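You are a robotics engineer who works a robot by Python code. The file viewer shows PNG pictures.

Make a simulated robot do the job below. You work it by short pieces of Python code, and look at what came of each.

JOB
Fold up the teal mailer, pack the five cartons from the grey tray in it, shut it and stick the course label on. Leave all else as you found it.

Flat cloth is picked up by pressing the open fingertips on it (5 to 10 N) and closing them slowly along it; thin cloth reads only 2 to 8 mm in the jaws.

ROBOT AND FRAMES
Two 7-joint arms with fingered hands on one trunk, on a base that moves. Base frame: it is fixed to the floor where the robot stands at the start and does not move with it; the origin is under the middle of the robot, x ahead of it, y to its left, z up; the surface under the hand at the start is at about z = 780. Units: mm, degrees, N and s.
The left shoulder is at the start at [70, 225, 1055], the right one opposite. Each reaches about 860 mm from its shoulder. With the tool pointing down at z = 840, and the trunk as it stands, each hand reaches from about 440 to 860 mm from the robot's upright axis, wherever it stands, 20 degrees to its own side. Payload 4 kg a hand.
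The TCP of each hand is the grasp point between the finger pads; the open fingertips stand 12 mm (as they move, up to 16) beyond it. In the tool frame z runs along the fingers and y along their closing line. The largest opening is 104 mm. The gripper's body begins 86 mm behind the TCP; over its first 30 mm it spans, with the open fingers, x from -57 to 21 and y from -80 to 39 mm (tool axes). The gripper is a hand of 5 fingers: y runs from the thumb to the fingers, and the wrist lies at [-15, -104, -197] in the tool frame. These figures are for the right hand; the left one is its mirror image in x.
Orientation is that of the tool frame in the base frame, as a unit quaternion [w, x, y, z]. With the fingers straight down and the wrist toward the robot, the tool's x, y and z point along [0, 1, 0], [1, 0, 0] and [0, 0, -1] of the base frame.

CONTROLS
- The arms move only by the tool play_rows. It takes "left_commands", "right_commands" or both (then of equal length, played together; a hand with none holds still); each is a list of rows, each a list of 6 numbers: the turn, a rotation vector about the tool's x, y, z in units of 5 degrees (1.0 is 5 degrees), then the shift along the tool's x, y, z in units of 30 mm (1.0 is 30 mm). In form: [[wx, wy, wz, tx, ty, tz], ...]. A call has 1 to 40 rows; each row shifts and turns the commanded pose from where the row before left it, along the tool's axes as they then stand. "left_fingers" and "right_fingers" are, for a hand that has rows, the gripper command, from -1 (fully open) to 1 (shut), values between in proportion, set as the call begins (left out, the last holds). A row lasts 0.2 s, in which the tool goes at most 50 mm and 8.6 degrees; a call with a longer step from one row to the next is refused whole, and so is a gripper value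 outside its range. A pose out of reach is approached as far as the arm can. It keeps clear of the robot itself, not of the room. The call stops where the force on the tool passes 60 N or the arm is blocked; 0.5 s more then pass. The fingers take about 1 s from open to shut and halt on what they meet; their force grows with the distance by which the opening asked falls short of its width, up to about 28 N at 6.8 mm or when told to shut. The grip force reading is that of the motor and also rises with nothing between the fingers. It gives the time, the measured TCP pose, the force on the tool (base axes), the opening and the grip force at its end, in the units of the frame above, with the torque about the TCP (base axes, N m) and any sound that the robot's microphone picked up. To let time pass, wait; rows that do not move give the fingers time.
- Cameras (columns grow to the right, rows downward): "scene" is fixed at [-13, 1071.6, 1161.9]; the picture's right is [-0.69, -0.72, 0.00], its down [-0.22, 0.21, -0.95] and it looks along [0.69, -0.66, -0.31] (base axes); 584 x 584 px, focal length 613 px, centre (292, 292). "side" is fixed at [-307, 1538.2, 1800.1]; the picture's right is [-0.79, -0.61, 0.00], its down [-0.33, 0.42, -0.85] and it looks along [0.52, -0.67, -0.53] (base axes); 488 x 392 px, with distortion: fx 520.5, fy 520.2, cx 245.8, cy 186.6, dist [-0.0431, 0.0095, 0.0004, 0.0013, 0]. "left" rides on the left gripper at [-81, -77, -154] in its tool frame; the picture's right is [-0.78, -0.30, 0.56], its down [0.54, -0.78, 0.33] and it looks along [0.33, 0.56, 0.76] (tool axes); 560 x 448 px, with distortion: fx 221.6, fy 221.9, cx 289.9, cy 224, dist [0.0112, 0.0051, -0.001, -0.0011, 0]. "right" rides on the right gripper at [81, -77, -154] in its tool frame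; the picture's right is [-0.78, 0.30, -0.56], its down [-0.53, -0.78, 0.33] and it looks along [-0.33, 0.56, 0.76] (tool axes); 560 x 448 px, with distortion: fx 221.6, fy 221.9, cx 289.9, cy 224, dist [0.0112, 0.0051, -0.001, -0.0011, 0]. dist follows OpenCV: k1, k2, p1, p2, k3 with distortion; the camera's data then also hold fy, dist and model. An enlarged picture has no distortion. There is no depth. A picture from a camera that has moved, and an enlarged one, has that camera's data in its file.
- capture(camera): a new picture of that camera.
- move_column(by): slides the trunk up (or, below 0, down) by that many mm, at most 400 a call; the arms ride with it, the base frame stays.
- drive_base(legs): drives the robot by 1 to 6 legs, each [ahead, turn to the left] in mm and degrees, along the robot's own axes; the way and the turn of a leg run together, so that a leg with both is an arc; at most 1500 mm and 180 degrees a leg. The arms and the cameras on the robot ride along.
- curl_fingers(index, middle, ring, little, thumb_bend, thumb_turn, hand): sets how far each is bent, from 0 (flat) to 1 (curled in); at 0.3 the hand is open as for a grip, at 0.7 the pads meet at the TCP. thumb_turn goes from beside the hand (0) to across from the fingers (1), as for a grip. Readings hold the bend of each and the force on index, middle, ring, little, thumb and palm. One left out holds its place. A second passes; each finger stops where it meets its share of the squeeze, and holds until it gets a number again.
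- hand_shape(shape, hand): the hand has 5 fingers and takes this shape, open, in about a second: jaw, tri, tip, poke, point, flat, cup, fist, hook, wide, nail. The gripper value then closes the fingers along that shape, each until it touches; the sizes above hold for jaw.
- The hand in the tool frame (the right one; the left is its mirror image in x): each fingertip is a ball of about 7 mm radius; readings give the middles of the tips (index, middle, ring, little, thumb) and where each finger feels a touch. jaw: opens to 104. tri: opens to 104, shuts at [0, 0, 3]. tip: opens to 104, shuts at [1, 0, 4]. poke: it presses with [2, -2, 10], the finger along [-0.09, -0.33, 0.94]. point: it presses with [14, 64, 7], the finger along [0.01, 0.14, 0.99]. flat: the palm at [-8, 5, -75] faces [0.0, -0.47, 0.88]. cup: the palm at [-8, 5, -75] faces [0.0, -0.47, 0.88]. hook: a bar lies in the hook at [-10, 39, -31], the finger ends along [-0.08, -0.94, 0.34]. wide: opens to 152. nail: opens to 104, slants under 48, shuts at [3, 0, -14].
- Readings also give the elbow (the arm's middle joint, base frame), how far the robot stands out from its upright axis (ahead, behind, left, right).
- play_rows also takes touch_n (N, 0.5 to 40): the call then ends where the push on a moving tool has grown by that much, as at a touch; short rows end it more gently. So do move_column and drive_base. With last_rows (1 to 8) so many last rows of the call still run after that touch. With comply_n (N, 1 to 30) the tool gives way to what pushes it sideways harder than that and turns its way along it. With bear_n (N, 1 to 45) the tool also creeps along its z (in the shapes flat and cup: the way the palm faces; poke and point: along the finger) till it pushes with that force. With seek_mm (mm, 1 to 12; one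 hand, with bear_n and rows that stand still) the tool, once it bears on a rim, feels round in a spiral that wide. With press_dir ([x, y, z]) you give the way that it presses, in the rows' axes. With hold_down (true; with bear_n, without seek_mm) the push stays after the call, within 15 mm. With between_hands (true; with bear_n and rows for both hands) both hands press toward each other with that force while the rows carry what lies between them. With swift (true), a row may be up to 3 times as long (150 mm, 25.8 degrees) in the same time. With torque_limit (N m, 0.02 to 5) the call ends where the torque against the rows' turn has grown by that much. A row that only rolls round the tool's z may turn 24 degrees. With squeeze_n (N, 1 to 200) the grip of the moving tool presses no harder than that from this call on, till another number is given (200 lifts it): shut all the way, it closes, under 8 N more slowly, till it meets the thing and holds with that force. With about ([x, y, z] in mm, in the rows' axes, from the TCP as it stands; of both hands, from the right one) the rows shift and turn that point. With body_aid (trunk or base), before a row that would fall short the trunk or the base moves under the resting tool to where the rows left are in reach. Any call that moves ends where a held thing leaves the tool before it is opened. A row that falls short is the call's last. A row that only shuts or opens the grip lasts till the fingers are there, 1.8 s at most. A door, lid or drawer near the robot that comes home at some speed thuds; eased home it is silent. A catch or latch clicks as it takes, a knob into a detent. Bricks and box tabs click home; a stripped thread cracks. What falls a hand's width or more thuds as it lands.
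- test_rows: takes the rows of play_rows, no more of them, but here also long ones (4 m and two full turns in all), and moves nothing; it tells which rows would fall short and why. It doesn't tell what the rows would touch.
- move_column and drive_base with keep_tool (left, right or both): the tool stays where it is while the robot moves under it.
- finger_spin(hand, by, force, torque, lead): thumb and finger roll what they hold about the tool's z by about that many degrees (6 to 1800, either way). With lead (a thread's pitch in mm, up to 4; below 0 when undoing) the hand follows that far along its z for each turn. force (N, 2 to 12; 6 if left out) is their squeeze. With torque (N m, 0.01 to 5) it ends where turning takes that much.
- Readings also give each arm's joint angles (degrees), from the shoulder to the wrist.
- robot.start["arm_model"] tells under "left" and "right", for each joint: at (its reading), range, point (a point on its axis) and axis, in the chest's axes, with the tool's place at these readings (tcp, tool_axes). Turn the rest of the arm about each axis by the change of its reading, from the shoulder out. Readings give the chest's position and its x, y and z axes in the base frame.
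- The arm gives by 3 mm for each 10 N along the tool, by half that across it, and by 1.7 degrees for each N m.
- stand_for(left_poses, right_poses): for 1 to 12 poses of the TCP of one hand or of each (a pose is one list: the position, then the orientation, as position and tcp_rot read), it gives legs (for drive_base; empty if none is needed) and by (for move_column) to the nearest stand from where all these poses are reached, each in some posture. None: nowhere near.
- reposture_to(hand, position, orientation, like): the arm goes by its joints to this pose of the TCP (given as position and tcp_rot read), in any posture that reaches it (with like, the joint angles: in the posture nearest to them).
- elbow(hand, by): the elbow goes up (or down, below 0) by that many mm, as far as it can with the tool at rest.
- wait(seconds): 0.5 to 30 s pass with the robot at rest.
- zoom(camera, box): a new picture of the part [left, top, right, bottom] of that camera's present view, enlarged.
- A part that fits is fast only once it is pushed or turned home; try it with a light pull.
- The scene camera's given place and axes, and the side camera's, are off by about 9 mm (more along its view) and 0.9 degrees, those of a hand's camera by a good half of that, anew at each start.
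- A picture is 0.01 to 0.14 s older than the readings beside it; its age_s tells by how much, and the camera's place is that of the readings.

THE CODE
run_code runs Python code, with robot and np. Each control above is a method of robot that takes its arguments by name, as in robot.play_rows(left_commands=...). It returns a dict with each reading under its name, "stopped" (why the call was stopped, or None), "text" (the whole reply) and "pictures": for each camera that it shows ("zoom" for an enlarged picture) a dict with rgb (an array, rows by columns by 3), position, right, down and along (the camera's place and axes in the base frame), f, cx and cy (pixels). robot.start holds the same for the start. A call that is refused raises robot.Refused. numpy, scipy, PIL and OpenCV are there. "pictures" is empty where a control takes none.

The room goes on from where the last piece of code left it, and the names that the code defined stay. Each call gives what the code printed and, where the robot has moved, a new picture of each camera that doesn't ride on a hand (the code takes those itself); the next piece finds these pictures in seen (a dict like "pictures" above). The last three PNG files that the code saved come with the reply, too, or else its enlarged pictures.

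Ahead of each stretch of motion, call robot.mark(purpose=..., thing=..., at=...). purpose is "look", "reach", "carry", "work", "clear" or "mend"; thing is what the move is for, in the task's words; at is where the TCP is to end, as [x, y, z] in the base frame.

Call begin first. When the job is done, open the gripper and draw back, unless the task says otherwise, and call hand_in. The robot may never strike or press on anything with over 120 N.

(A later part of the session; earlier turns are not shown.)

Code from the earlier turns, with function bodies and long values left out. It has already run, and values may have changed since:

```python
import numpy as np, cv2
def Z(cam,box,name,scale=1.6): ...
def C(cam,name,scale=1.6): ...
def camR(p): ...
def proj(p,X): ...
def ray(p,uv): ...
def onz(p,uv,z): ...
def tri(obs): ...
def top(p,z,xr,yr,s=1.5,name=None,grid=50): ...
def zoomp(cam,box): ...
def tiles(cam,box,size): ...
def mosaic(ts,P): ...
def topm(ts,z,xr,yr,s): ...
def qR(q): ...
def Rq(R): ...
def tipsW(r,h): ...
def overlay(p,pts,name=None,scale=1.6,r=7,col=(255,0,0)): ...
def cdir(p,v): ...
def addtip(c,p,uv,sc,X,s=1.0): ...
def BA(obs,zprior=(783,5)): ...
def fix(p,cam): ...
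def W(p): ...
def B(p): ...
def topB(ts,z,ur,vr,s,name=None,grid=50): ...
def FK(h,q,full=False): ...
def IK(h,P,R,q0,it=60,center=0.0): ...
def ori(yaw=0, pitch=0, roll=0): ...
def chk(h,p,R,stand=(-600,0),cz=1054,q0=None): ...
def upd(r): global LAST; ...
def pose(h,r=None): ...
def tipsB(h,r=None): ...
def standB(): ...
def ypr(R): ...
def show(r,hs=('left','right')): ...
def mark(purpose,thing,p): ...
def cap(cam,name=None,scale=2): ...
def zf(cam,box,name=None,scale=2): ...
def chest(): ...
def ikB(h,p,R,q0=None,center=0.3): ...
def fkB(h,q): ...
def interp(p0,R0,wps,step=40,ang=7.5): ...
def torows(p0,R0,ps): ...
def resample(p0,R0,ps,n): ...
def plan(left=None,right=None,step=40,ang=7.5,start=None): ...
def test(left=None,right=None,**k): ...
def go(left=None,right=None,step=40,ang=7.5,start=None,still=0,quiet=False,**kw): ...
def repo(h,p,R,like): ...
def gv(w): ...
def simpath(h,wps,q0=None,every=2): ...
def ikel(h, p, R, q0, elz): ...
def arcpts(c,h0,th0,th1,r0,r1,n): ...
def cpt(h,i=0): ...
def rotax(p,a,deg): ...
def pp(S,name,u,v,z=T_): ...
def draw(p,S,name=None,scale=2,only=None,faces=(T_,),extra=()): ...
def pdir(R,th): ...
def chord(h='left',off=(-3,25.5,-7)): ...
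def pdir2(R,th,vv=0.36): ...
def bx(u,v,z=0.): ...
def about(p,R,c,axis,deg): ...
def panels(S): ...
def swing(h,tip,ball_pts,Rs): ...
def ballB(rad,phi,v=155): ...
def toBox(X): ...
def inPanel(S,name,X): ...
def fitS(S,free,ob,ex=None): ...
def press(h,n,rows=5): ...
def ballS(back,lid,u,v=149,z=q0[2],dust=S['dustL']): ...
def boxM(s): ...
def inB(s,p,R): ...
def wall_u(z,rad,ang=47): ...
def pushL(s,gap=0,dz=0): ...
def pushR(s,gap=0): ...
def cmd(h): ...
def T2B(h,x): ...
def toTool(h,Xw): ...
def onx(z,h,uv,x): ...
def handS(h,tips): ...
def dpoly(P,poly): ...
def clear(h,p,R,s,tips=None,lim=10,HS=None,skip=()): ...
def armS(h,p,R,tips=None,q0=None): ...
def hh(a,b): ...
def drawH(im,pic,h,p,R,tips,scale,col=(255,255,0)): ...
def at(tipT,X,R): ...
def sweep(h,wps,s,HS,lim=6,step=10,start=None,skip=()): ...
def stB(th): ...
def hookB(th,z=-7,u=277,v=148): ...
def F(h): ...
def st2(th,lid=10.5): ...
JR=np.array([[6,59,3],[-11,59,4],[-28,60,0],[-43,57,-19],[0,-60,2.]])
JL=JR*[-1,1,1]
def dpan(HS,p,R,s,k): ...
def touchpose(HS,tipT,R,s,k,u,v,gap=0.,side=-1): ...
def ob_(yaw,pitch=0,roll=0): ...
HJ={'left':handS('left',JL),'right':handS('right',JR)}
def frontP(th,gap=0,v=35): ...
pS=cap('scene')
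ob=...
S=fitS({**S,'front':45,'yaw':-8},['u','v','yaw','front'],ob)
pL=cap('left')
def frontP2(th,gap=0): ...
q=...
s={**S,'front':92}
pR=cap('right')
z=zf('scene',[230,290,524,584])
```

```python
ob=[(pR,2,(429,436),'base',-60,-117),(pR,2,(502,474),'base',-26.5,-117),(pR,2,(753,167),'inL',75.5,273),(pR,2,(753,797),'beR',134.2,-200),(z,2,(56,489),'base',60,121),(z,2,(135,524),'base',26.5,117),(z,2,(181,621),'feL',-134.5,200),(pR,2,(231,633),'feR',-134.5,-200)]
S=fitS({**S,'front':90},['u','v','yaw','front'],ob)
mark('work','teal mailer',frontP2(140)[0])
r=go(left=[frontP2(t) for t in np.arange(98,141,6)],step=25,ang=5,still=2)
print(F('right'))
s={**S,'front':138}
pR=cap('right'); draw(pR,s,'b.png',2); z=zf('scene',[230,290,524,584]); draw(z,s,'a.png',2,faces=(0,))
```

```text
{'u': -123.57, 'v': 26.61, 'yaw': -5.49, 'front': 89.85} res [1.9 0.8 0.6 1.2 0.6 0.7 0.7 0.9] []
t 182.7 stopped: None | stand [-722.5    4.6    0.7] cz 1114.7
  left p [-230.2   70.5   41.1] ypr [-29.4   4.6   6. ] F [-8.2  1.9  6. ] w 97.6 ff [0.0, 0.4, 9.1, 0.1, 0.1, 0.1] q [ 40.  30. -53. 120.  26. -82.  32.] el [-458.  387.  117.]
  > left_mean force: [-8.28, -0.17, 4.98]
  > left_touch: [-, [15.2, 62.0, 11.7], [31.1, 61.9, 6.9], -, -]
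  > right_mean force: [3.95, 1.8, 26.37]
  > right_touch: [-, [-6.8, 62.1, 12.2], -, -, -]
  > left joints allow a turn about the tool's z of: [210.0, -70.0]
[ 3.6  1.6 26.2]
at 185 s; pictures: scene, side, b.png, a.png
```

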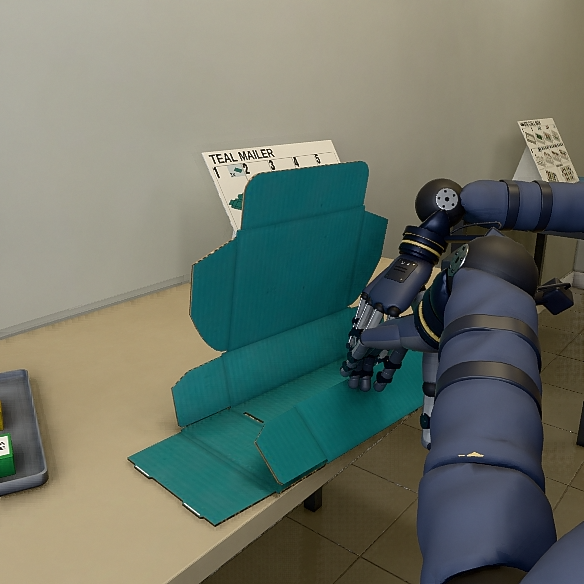

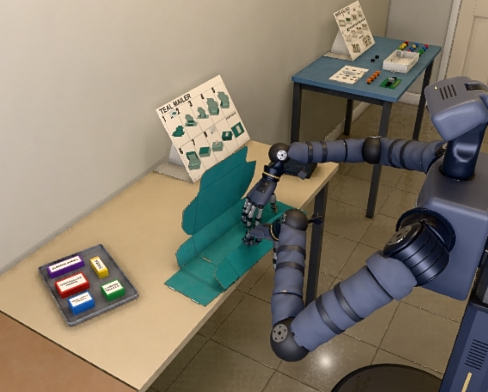

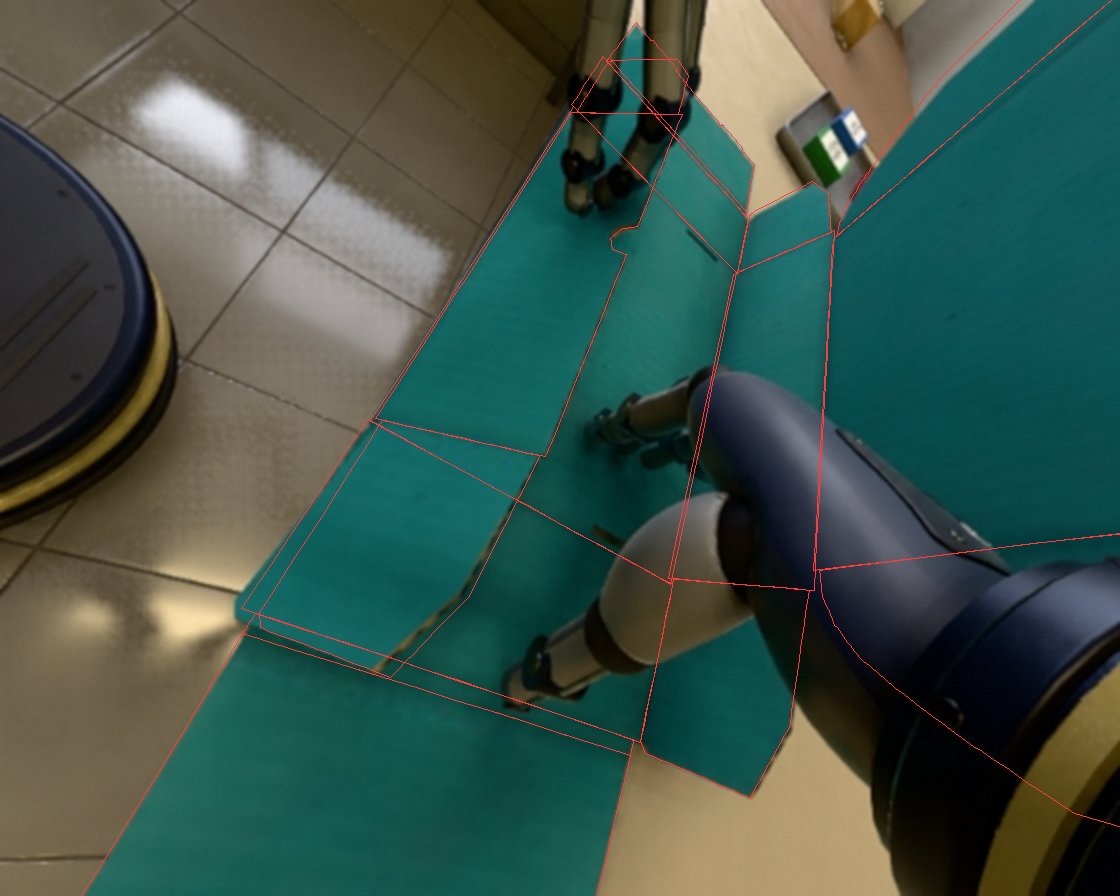

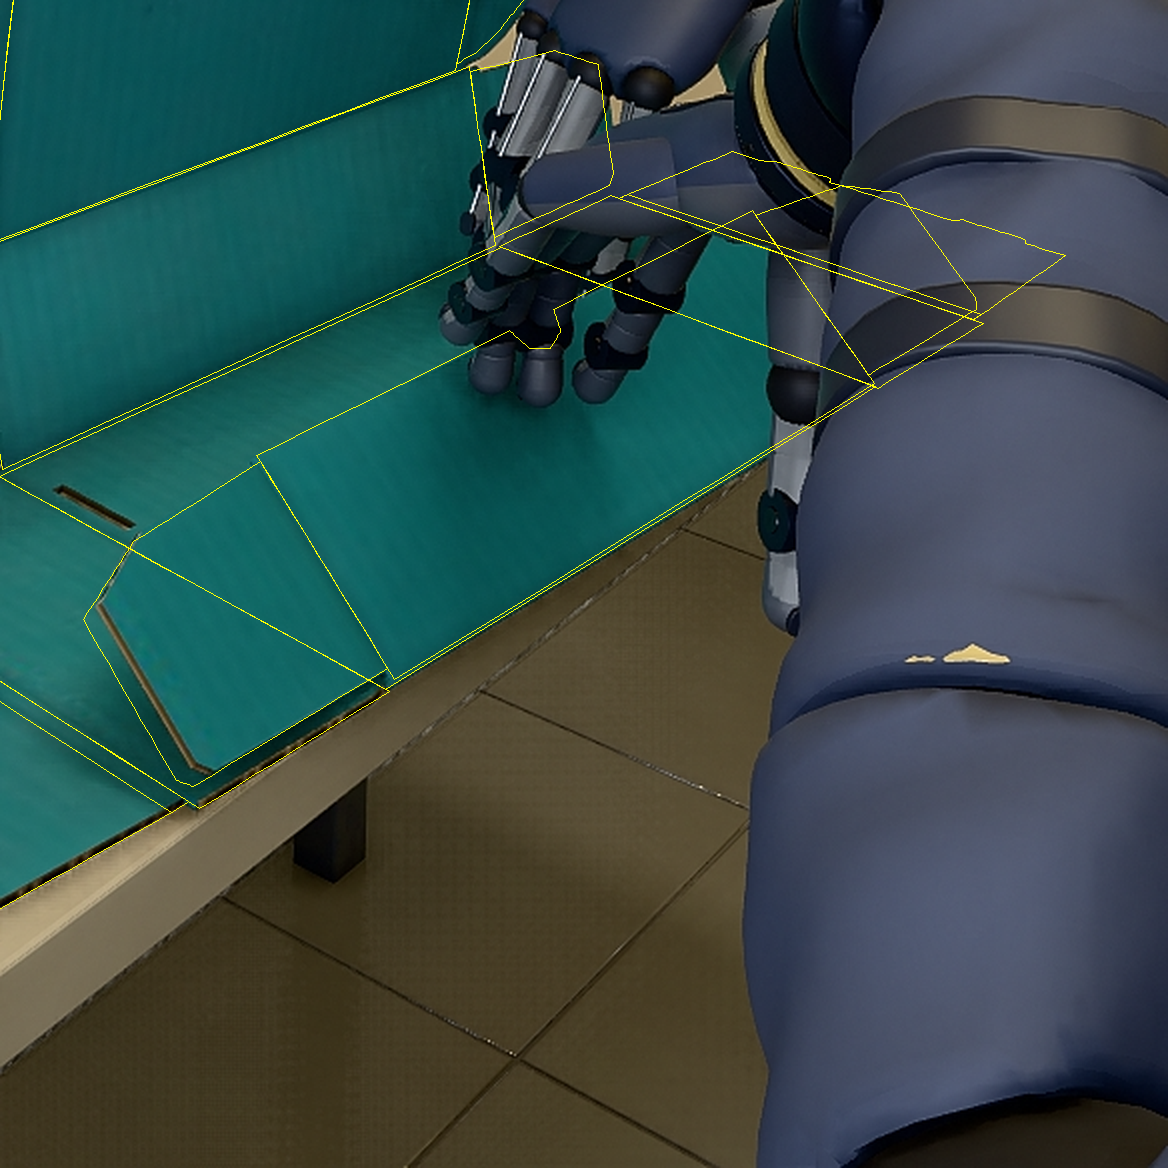

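```python
S['front']=72
def feS(e,n='L'): return {**S,'front':S['front']+14*np.cos(np.radians(min(e,90)))*min(1,e/10),'fe'+n:e}
def beS(e,n='L'): return {**S,'back':S['back']+14*np.cos(np.radians(min(e,90)))*min(1,e/10),'be'+n:e}
JJ={'left':JL,'right':JR}
def feP(e,h='left',gap=0):
    n,sg=('L',1) if h=='left' else ('R',-1)
    R=ob_(-sg*np.interp(e,[0,108],[22,66]),np.interp(e,[0,108],[12,6]))
    return touchpose(HJ[h],JJ[h][1],R,feS(e,n),'fe'+n,-124,sg*np.interp(e,[0,108],[166,186]),gap)
def beP(e,h='left',gap=0):
    n,sg=('L',1) if h=='left' else ('R',-1)
    R=ob_(-sg*np.interp(e,[0,108],[60,62]),np.interp(e,[0,108],[10,6]))
    return touchpose(HJ[h],JJ[h][0],R,beS(e,n),'be'+n,122,sg*np.interp(e,[0,108],[184,178]),gap)
aR=armS('right',*pose('right'))
for fn,fs,k in((feP,feS,'feL'),(beP,beS,'beL')):
  q=None
  for e in(0,10,25,45,65,85,108):
    s=fs(e); s['feL']=s.get('feL',55); p,R=fn(e); q,er,a,pts=ikB('left',p,R,q,center=.05); d,n,x=dpan(HJ['left'],p,R,s,k)
    print(k,e,p.round(),q.round(),round(er,1),n,x.round(),clear('left',p,R,s,HS=HJ['left'],lim=14,skip=[a+'>'+k for a in HJ['left'][0]]),hh(armS('left',p,R,tips=JL),aR),{k:v for k,v in clear('right',*pose('right'),s,lim=15).items() if 'table' not in k and 'base' not in k and 'outR' not in k and 'stR' not in k})
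```

```text
feL 0 [-278.  220.   27.] [ 17.  66. -38. 130.  36. -47.  33.] 0.0 r2 [-142.  182.   -8.] {} (242, 'iT', 'm1') {}
feL 10 [-253.  225.   36.] [ 24.  65. -40. 125.  48. -46.  22.] 0.0 r2 [-144.  184.   -7.] {} (233, 'iT', 'm1') {}
feL 25 [-237.  232.   38.] [ 30.  65. -43. 119.  61. -44.   8.] 0.0 m2 [-140.  170.   -8.] {} (231, 'iT', 'm1') {}
feL 45 [-217.  235.   41.] [ 37.  63. -46. 111.  76. -46. -10.] 0.0 m2 [-139.  175.   -8.] {} (224, 'iT', 'm1') {}
feL 65 [-199.  230.   48.] [ 42.  59. -47. 104.  85. -52. -24.] 0.0 m2 [-139.  181.   -8.] {} (211, 'iT', 'm1') {}
feL 85 [-186.  221.   55.] [ 47.  54. -48.  97.  91. -60. -35.] 0.0 iT [-129.  168.   -7.] {} (198, 'iT', 'm1') {}
feL 108 [-173.  204.   60.] [ 52.  48. -50.  90.  94. -67. -44.] 0.0 iT [-130.  174.   -7.] {} (176, 'm2', 'm1') {}
beL 0 [-16. 255.  29.] [ 70.  22. -47.  23.  97. -73. -80.] 0.0 i2 [142. 189.  -7.] {'tT>table': 8.8, 'tT>inL': 10.4} (250, 'iT', 'r2') {}
beL 10 [-43. 258.  35.] [ 63.  30. -46.  43.  96. -72. -70.] 0.0 i2 [144. 189.  -7.] {} (243, 'iT', 'm2') {'palm>lid': -0.6, 'l1>lid': 4.8}
beL 25 [-59. 257.  36.] [ 60.  33. -46.  51.  96. -71. -66.] 0.0 i2 [144. 189.  -7.] {} (236, 'iT', 'm1') {'palm>lid': 1.4, 'l1>lid': 6.7}
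beL 45 [-76. 249.  38.] [ 58.  36. -46.  59.  95. -70. -61.] 0.0 i2 [138. 186.  -8.] {} (223, 'iT', 'm1') {'palm>lid': 6.5, 'l1>lid': 11.6}
beL 65 [-88. 234.  43.] [ 57.  37. -47.  65.  93. -70. -56.] 0.0 i2 [137. 186.  -8.] {} (206, 'iT', 'm1') {'palm>lid': 13.9}
beL 85 [-93. 216.  48.] [ 57.  37. -48.  68.  92. -69. -53.] 0.0 iT [122. 179.  -7.] {'l1>dustL': 12.9, 'l2>dustL': 12.9} (187, 'iT', 'm1') {}
beL 108 [-93. 194.  50.] [ 58.  35. -49.  69.  90. -69. -50.] 0.0 m2 [140. 165.  -8.] {'l1>dustL': 6.4, 'l2>dustL': 6.4, 'l3>dustL': 6.9, 'lT>dustL': 8.9, 'palm>dustL': 10.5} (165, 'iT', 'm1') {}
at 185 s; pictures: none, as the robot has not moved
```

```python
back_=[frontP2(t) for t in (128,116,104,92,80)]+[frontP2(70,gap=6)]
pe,Re=feP(0,gap=9)
wl=back_+[((back_[-1][0]+pe)/2+[-8,0,2],ob_(-22,17,6)),(pe,Re)]
sweep('left',wl[5:],S,HJ['left'],lim=8,start=back_[-1])
t=robot.test_rows(**plan(left=wl,step=30))['text']; print(t[:100])
if t.startswith('every'):
    mark('reach','teal mailer',pe)
    r=go(left=wl,step=30); print(F('right'))
    pR=cap('right'); draw(pR,S,'b.png',2); pL=cap('left'); draw(pL,S,'a.png',2)
```

```text
left sweep {}
every row is in reach
left fingertips at the last pose, as now bent (base frame): [[340.0, 678.0, 80
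t 191.1 stopped: None | stand [-722.4    4.5    0.7] cz 1115.6
  left p [-280.5  222.2   20. ] ypr [-27.2  11.3   0.2] F [-0.3 -0.7 -0.7] w 97.6 ff [0.0, 0.0, 0.1, 0.1, 0.1, 0.0] q [ 26.  70. -50. 131.  32. -44.  41.] el [-591.  541.  228.]
  > right_touch: [-, [-6.9, 62.3, 11.2], -, -, -]
  > left joints allow a turn about the tool's z of: [220.0, -80.0]
[ 2.7  1.5 30.4]
at 193 s; pictures: scene, side, b.png, a.png
```

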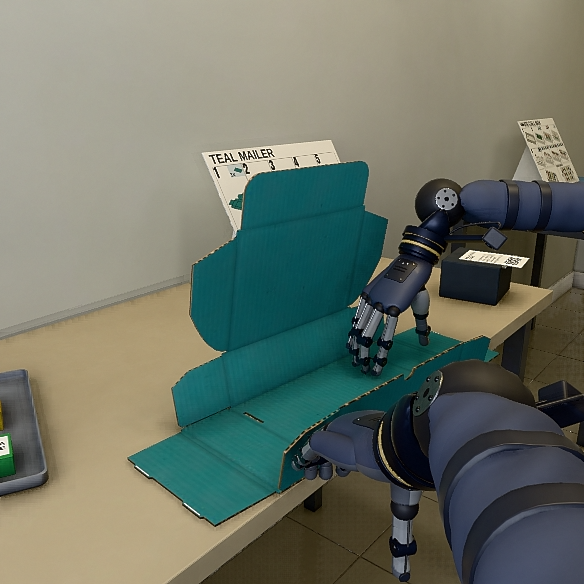

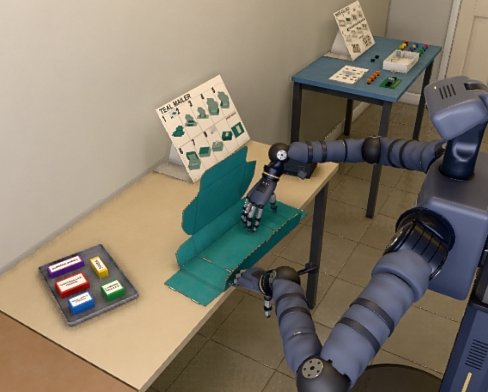

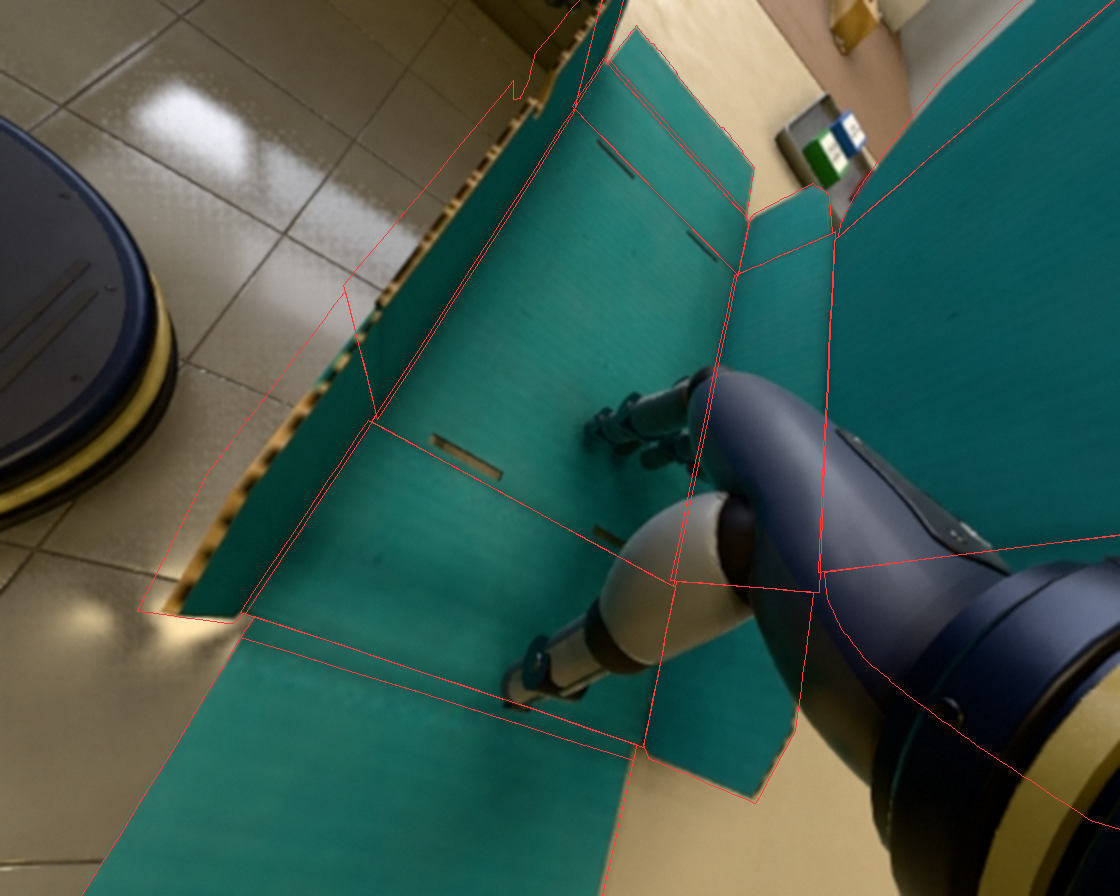

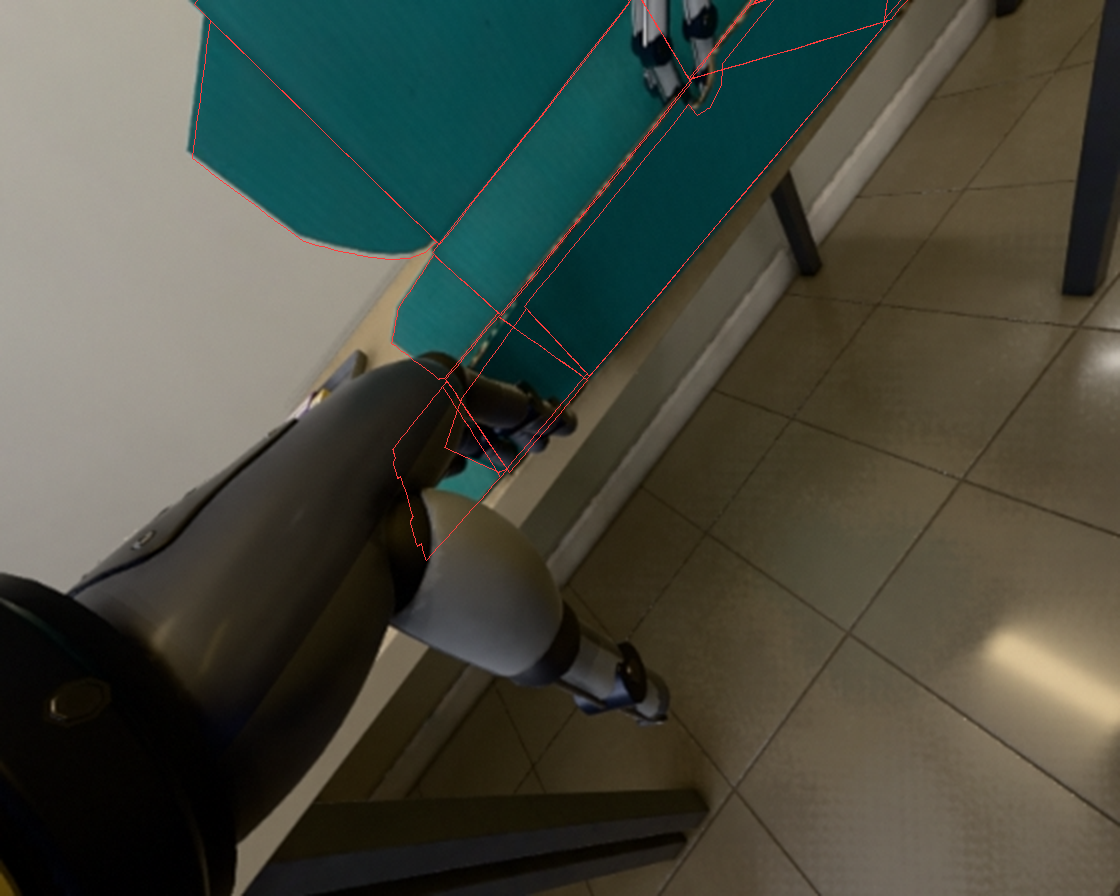

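```python
S=fitS(S,['front'],[(pR,2,(178,614),'feR',-134.5,-200),(pR,2,(387,303),'front',-152.5,-123)])
wl=[feP(e) for e in(0,10,22,35,50,65,80,95,108)]
sweep('left',wl,{**S,'feL':120},HJ['left'],lim=8)
mark('work','teal mailer',wl[-1][0])
r=go(left=wl,step=25,still=2); print(F('right'))
s=feS(108); pR=cap('right'); draw(pR,s,'b.png',2); pL=cap('left'); draw(pL,s,'a.png',2)
```

```text
{'front': 79.68} res [1.9 1.2] []
left sweep {}
t 196.4 stopped: None | stand [-722.4    4.5    0.7] cz 1115.3
  left p [-166.5  202.3   53.1] ypr [-71.7   6.2  -0.2] F [0.1 1.2 0.5] w 104.1 ff [0.9, 0.0, 0.0, 0.0, 0.0, 0.0] q [ 56.  49. -58.  88.  98. -63. -46.] el [-462.  472.  220.]
  > left_mean force: [-0.15, 1.28, 0.02]
  > left_touch: [[-10.0, 67.2, 5.5], -, -, -, -]
  > right_mean force: [3.22, 0.47, 28.68]
  > right_touch: [-, [-6.7, 60.5, 12.3], -, -, -]
  > left joints allow a turn about the tool's z of: [130.0, -190.0]
[ 4.1 -0.5 27.9]
at 199 s; pictures: scene, side, b.png, a.png
```

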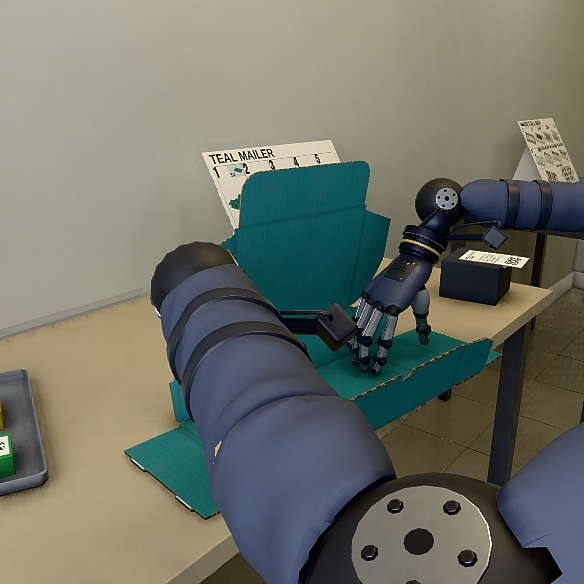

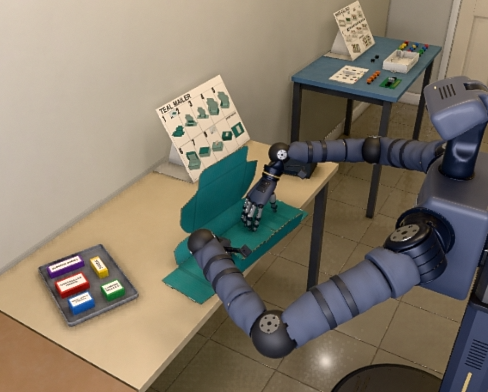

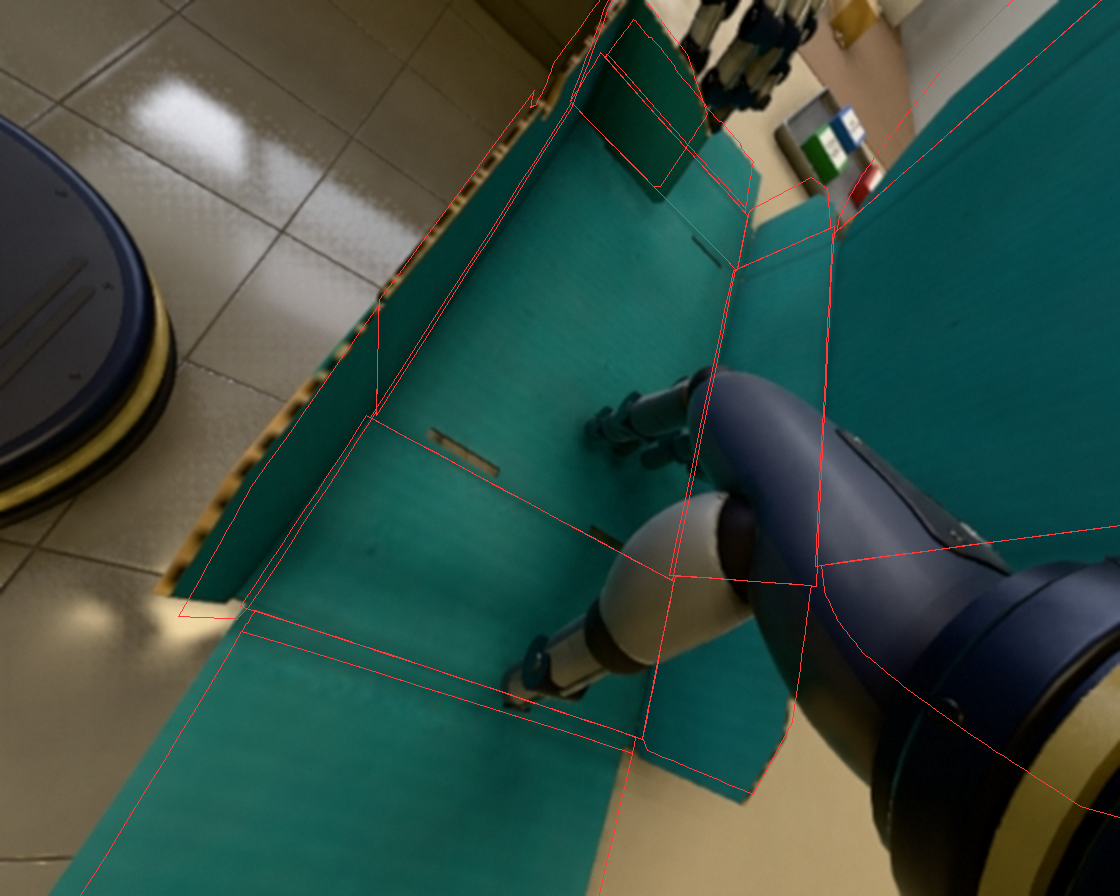

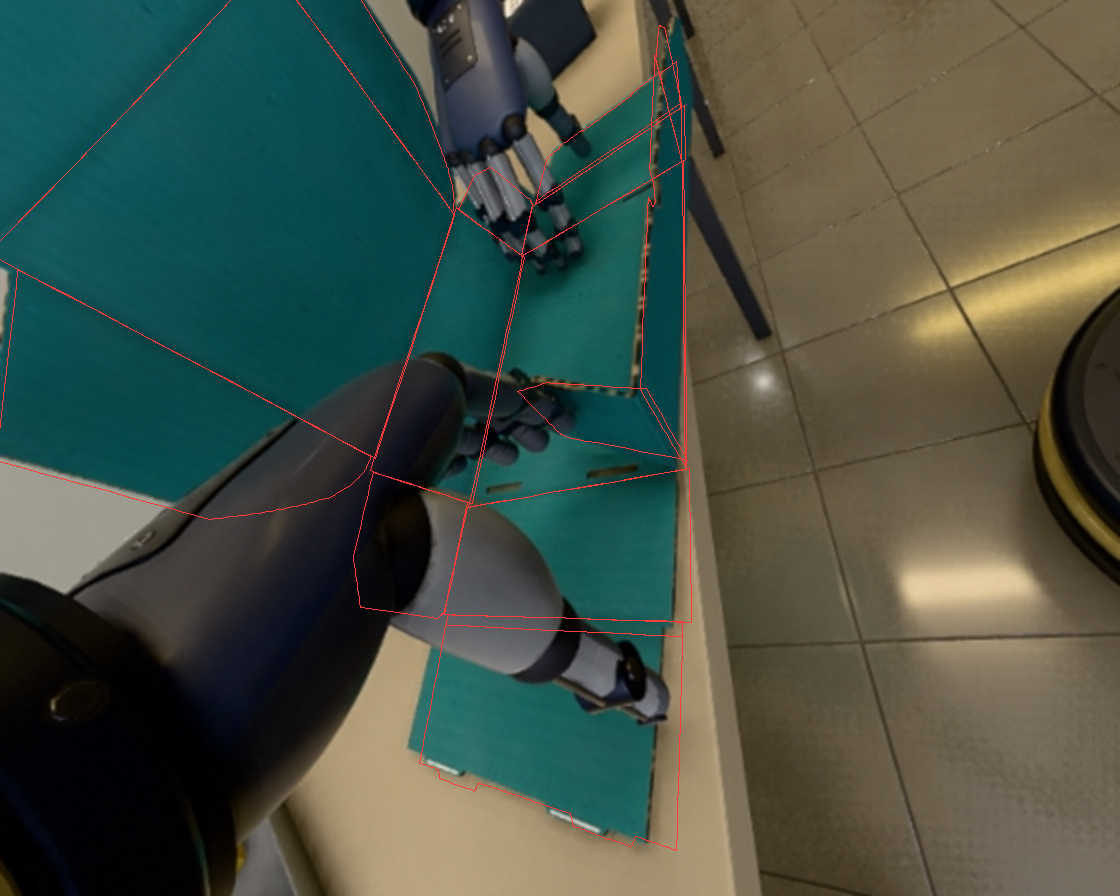

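```python
ob=[(pR,2,(429,429),'base',-60,-117),(pR,2,(499,469),'base',-26.5,-117),(pR,2,(760,178),'inL',75.5,273),(pR,2,(744,804),'beR',134.2,-200),(pL,2,(408,747),'inL',75.5,273),(pL,2,(646,838),'inL',-75.5,273),
(pL,2,(639,465),'base',-60,117),(pL,2,(487,491),'base',60,121),(pR,2,(170,597),'feR',-134.5,-200),(pR,2,(660,203),'feL',-86,200),(pR,2,(709,137),'feL',-134.5,200)]
S1=fitS(feS(108),['u','v','yaw','front','feL'],ob)
S.update(u=S1['u'],v=S1['v'],yaw=S1['yaw'],front=79,feL=58)
pb,Rb=beP(0,gap=8)
R1=ob_(-62,8)
wl=[feP(88),feP(68,gap=2),at(JL[0],bx(-35,200,62),R1),at(JL[0],bx(40,222,58),R1),at(JL[0],bx(95,224,48),R1),at(JL[0],bx(118,208,42),Rb),(pb,Rb)]
sweep('left',wl[1:],S,HJ['left'],lim=9,start=wl[1]); print(toBox(pb+Rb@JL[0]))
print(robot.test_rows(**plan(left=wl+[beP(e) for e in(10,45,108)],step=300,ang=60))['text'])
```

```text
{'u': -121.06, 'v': 24.18, 'yaw': -7.63, 'front': 81.89, 'feL': 111.6} res [1.1 0.5 2.3 2.  0.3 1.1 1.3 1.4 1.6 0.9 1.2] []
left sweep {'m3>feL': (-8.2, '1/28'), 'm2>feL': (-7.9, '1/28'), 'iT>feL': (-7.1, '1/28'), 'i3>feL': (-6.3, '1/28'), 'i2>feL': (-5.6, '1/28'), 'mT>feL': (-4.6, '1/28'), 'r3>feL': (-3.2, '1/28'), 'r2>feL': (-2.7, '1/28'), 'rT>feL': (-2.7, '1/28'), 'tT>table': (6.6, '28/28'), 'i2>beL': (8.0, '28/28')}
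[118.6 184.   34.5]
left hand would fall short: row 5, 6, 7 (row 5: the arm is stretched; short by 13.0 mm and 0.0 degrees; another posture of the arm reaches the last pose; with body_aid the robot looks for a place from which the rows are in reach)
left fingertips at the last pose, as now bent (base frame): [[508.0, 648.0, 831.0], [526.0, 650.0, 831.0], [541.0, 657.0, 836.0], [553.0, 669.0, 854.0], [461.0, 750.0, 821.0]]
at 201 s; pictures: scene, side
```

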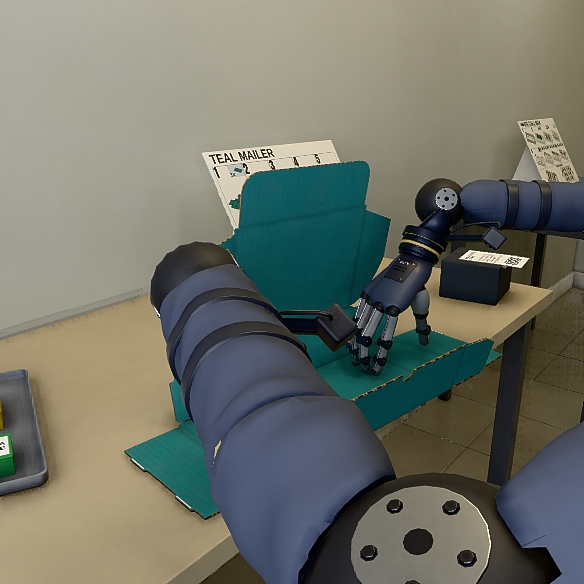

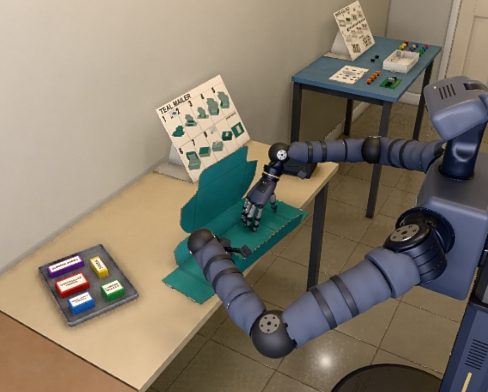

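```python
def beP(e,h='left',gap=0):
    n,sg=('L',1) if h=='left' else ('R',-1)
    R=ob_(-sg*np.interp(e,[0,50,108],[42,56,64]),np.interp(e,[0,108],[10,6]))
    return touchpose(HJ[h],JJ[h][0],R,beS(e,n),'be'+n,124,sg*np.interp(e,[0,108],[186,178]),gap)
q=None
for e in(0,10,25,45,65,85,108):
    s=beS(e); p,R=beP(e); q,er,a,pts=ikB('left',p,R,q,center=.05); d,n,x=dpan(HJ['left'],p,R,s,'beL')
    print(e,p.round(),q.round(),round(er,1),n,x.round(),clear('left',p,R,s,HS=HJ['left'],lim=14,skip=[a+'>beL' for a in HJ['left'][0]]))
pb,Rb=beP(0,gap=6)
R1=ob_(-56,8); R2=ob_(-46,9)
wl=[feP(88),feP(68,gap=2),at(JL[0],bx(-35,200,62),R1),at(JL[0],bx(40,222,58),R1),at(JL[0],bx(92,224,50),R2),at(JL[0],bx(114,208,42),Rb),(pb,Rb)]
sweep('left',wl[3:],S,HJ['left'],lim=9,start=wl[2]); print(toBox(pb+Rb@JL[0]))
print(robot.test_rows(**plan(left=wl+[beP(e) for e in(10,45,108)],step=300,ang=60))['text'])
```

```text
0 [-21. 242.  31.] [ 62.  34. -55.  53.  94. -55. -48.] 0.0 i2 [143. 189.  -7.] {'tT>inL': 7.8, 'tT>table': 10.6}
10 [-46. 248.  37.] [ 60.  38. -53.  61.  94. -57. -47.] 0.0 i2 [140. 188.  -8.] {}
25 [-58. 250.  38.] [ 59.  38. -52.  61.  95. -61. -51.] 0.0 i2 [140. 188.  -8.] {}
45 [-72. 244.  40.] [ 59.  38. -51.  62.  96. -65. -55.] 0.0 i2 [140. 187.  -8.] {}
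65 [-81. 230.  45.] [ 59.  38. -51.  64.  96. -67. -55.] 0.0 i2 [139. 187.  -8.] {}
85 [-84. 212.  51.] [ 60.  36. -52.  64.  95. -69. -55.] 0.0 iT [124. 180.  -7.] {'l1>dustL': 12.4, 'l2>dustL': 12.4, 'l3>dustL': 13.9}
108 [-82. 191.  52.] [ 62.  33. -53.  62.  95. -70. -56.] 0.0 m2 [142. 165.  -8.] {'l1>dustL': 4.4, 'l2>dustL': 4.4, 'l3>dustL': 5.2, 'lT>dustL': 6.9, 'palm>dustL': 7.5}
left sweep {'i2>beL': (6.0, '19/19'), 'tT>inL': (6.1, '19/19'), 'tT>table': (8.9, '19/19')}
[117.7 186.   36.8]
every row is in reach
left fingertips at the last pose, as now bent (base frame): [[511.0, 644.0, 835.0], [527.0, 650.0, 833.0], [541.0, 656.0, 837.0], [554.0, 668.0, 856.0], [466.0, 751.0, 823.0]]
at 203 s; pictures: scene, side
```

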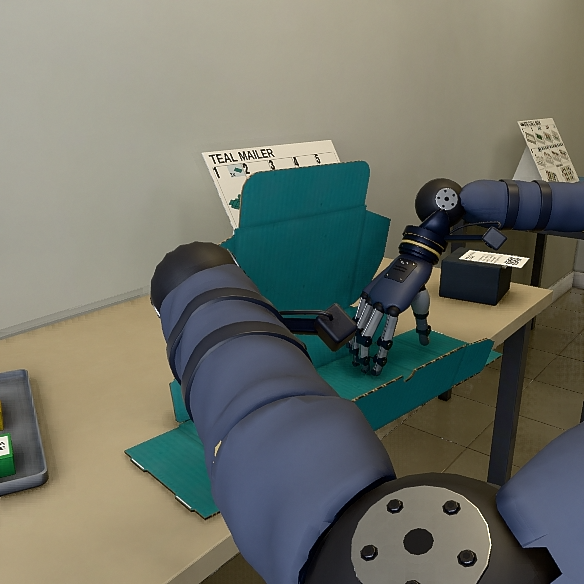

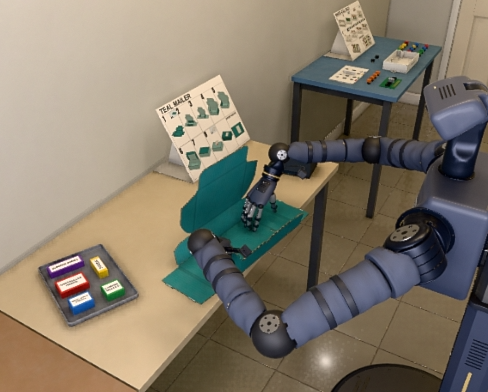

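```python
def beP(e,h='left',gap=0):
    n,sg=('L',1) if h=='left' else ('R',-1)
    R=ob_(-sg*np.interp(e,[0,50,108],[42,54,54]),np.interp(e,[0,108],[10,8]))
    return touchpose(HJ[h],JJ[h][0],R,beS(e,n),'be'+n,124,sg*np.interp(e,[0,108],[186,180]),gap)
mark('reach','teal mailer',pb)
r=go(left=wl,step=30); print(F('right'))
pR=cap('right'); draw(pR,S,'b.png',2); pL=cap('left'); draw(pL,S,'a.png',2)
```

```text
t 208.0 stopped: None | stand [-722.4    4.5    0.7] cz 1114.1
  left p [-12.4 243.7  29.4] ypr [-49.4   9.9  -0. ] F [ 0.4  0.  -0.8] w 100.7 ff [0.0, 0.0, 0.1, 0.0, 0.0, 0.0] q [ 64.  33. -58.  50.  97. -54. -50.] el [-395.  402.  217.]
  > right_touch: [-, [-7.2, 61.5, 12.7], -, -, -]
  > left joints allow a turn about the tool's z of: [20.0, -150.0]
[ 3.6 -0.6 28.5]
at 210 s; pictures: scene, side, b.png, a.png
```

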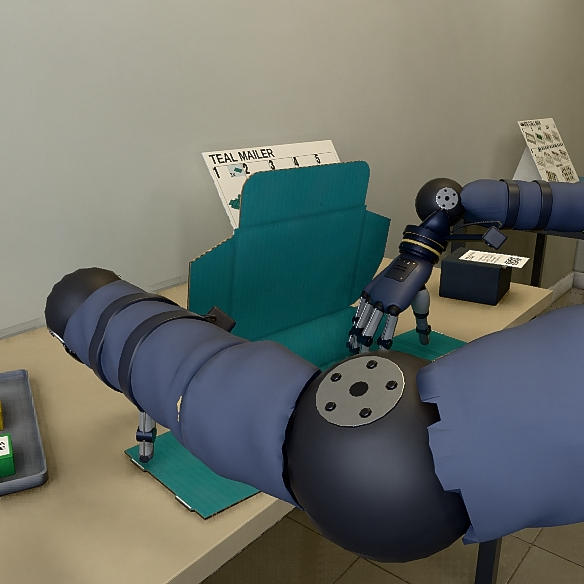

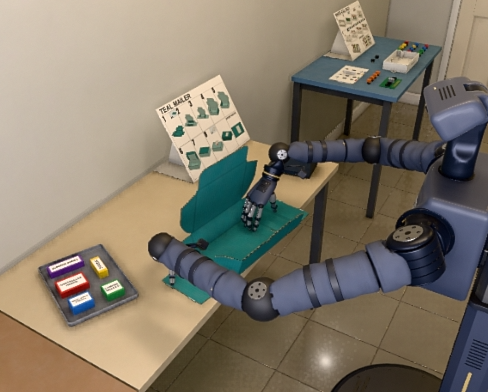

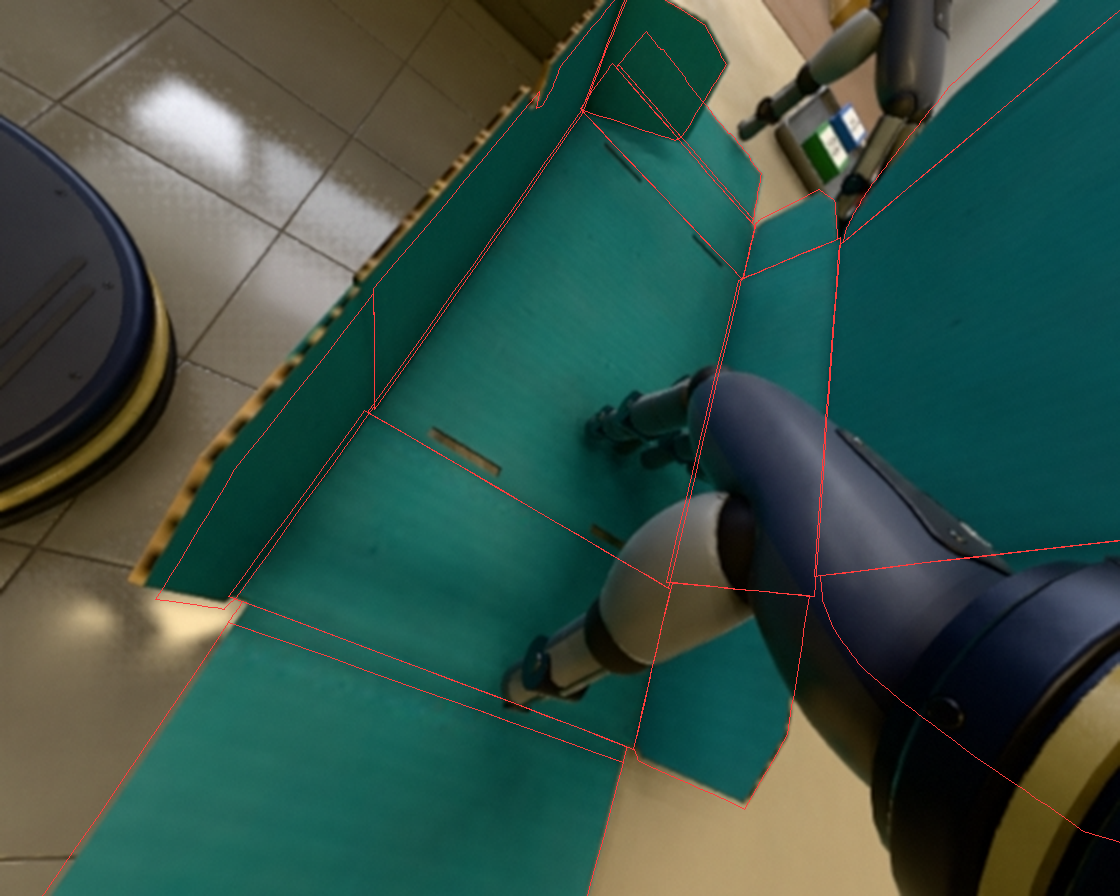

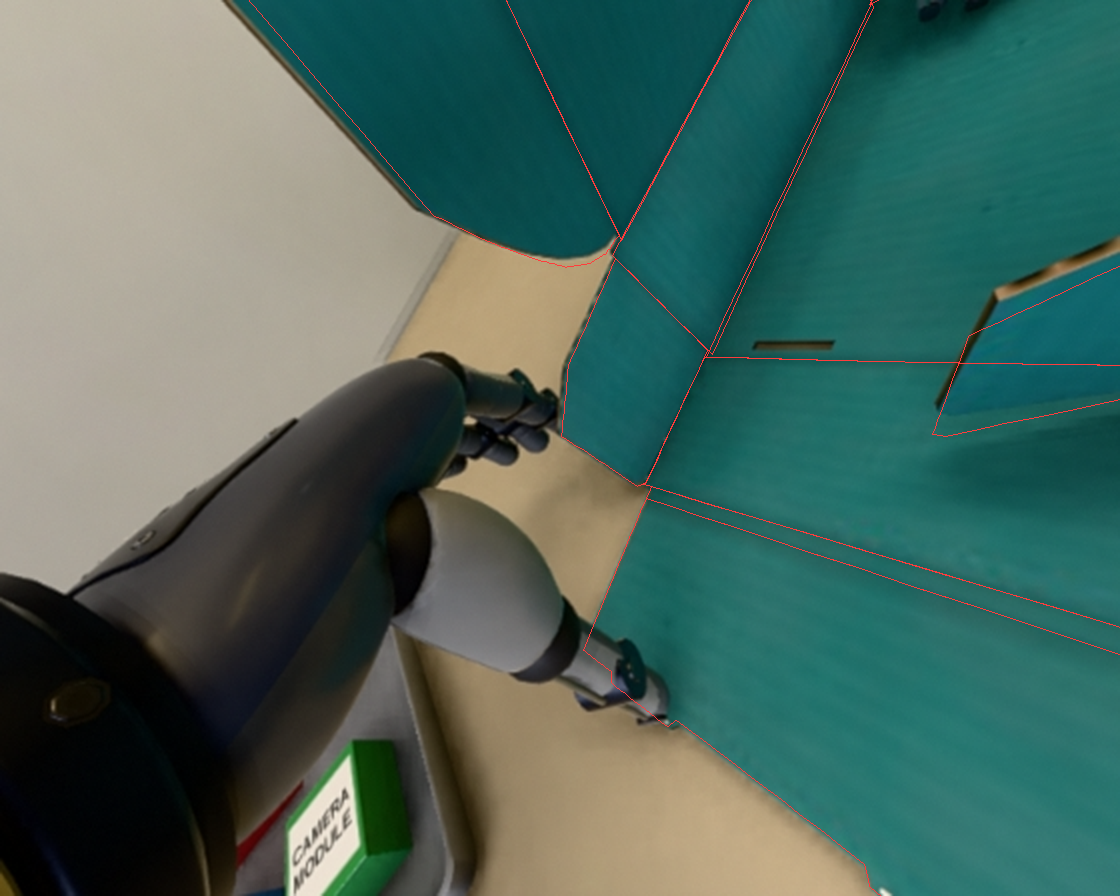

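```python
S=fitS(S,['front','feL'],[(pR,2,(143,584),'feR',-134.5,-200),(pR,2,(363,276),'front',-152.5,-123),(pL,2,(992,293),'feL',-134.5,200),(pR,2,(728,62),'feL',-134.5,200)])
wl=[beP(e) for e in(0,10,22,35,50,65,80,95,108)]
mark('work','teal mailer',wl[-1][0])
r=go(left=wl,step=25,still=2); print(F('right'))
s=beS(108); pR=cap('right'); draw(pR,s,'b.png',2); pL=cap('left'); draw(pL,s,'a.png',2)
```

```text
{'front': 75.32, 'feL': 63.48} res [1.7 1.8 1.3 0.7] []
t 213.8 stopped: None | stand [-722.4    4.5    0.7] cz 1115.2
  left p [-93.8 186.2  50.1] ypr [-61.5   8.3  -0.3] F [-0.3  0.1  0.1] w 101.5 ff [0.5, 0.2, 0.1, 0.0, 0.0, 0.0] q [ 61.  40. -60.  75.  95. -58. -42.] el [-425.  435.  214.]
  > left_mean force: [-0.1, 0.8, 0.42]
  > left_touch: [[-10.5, 64.0, 8.2], -, -, -, -]
  > right_mean force: [3.87, -0.75, 28.51]
  > right_touch: [-, [-8.0, 62.2, 11.2], -, -, -]
  > left joints allow a turn about the tool's z of: [70.0, -200.0]
[ 5.  -0.7 27.9]
at 216 s; pictures: scene, side, b.png, a.png
```

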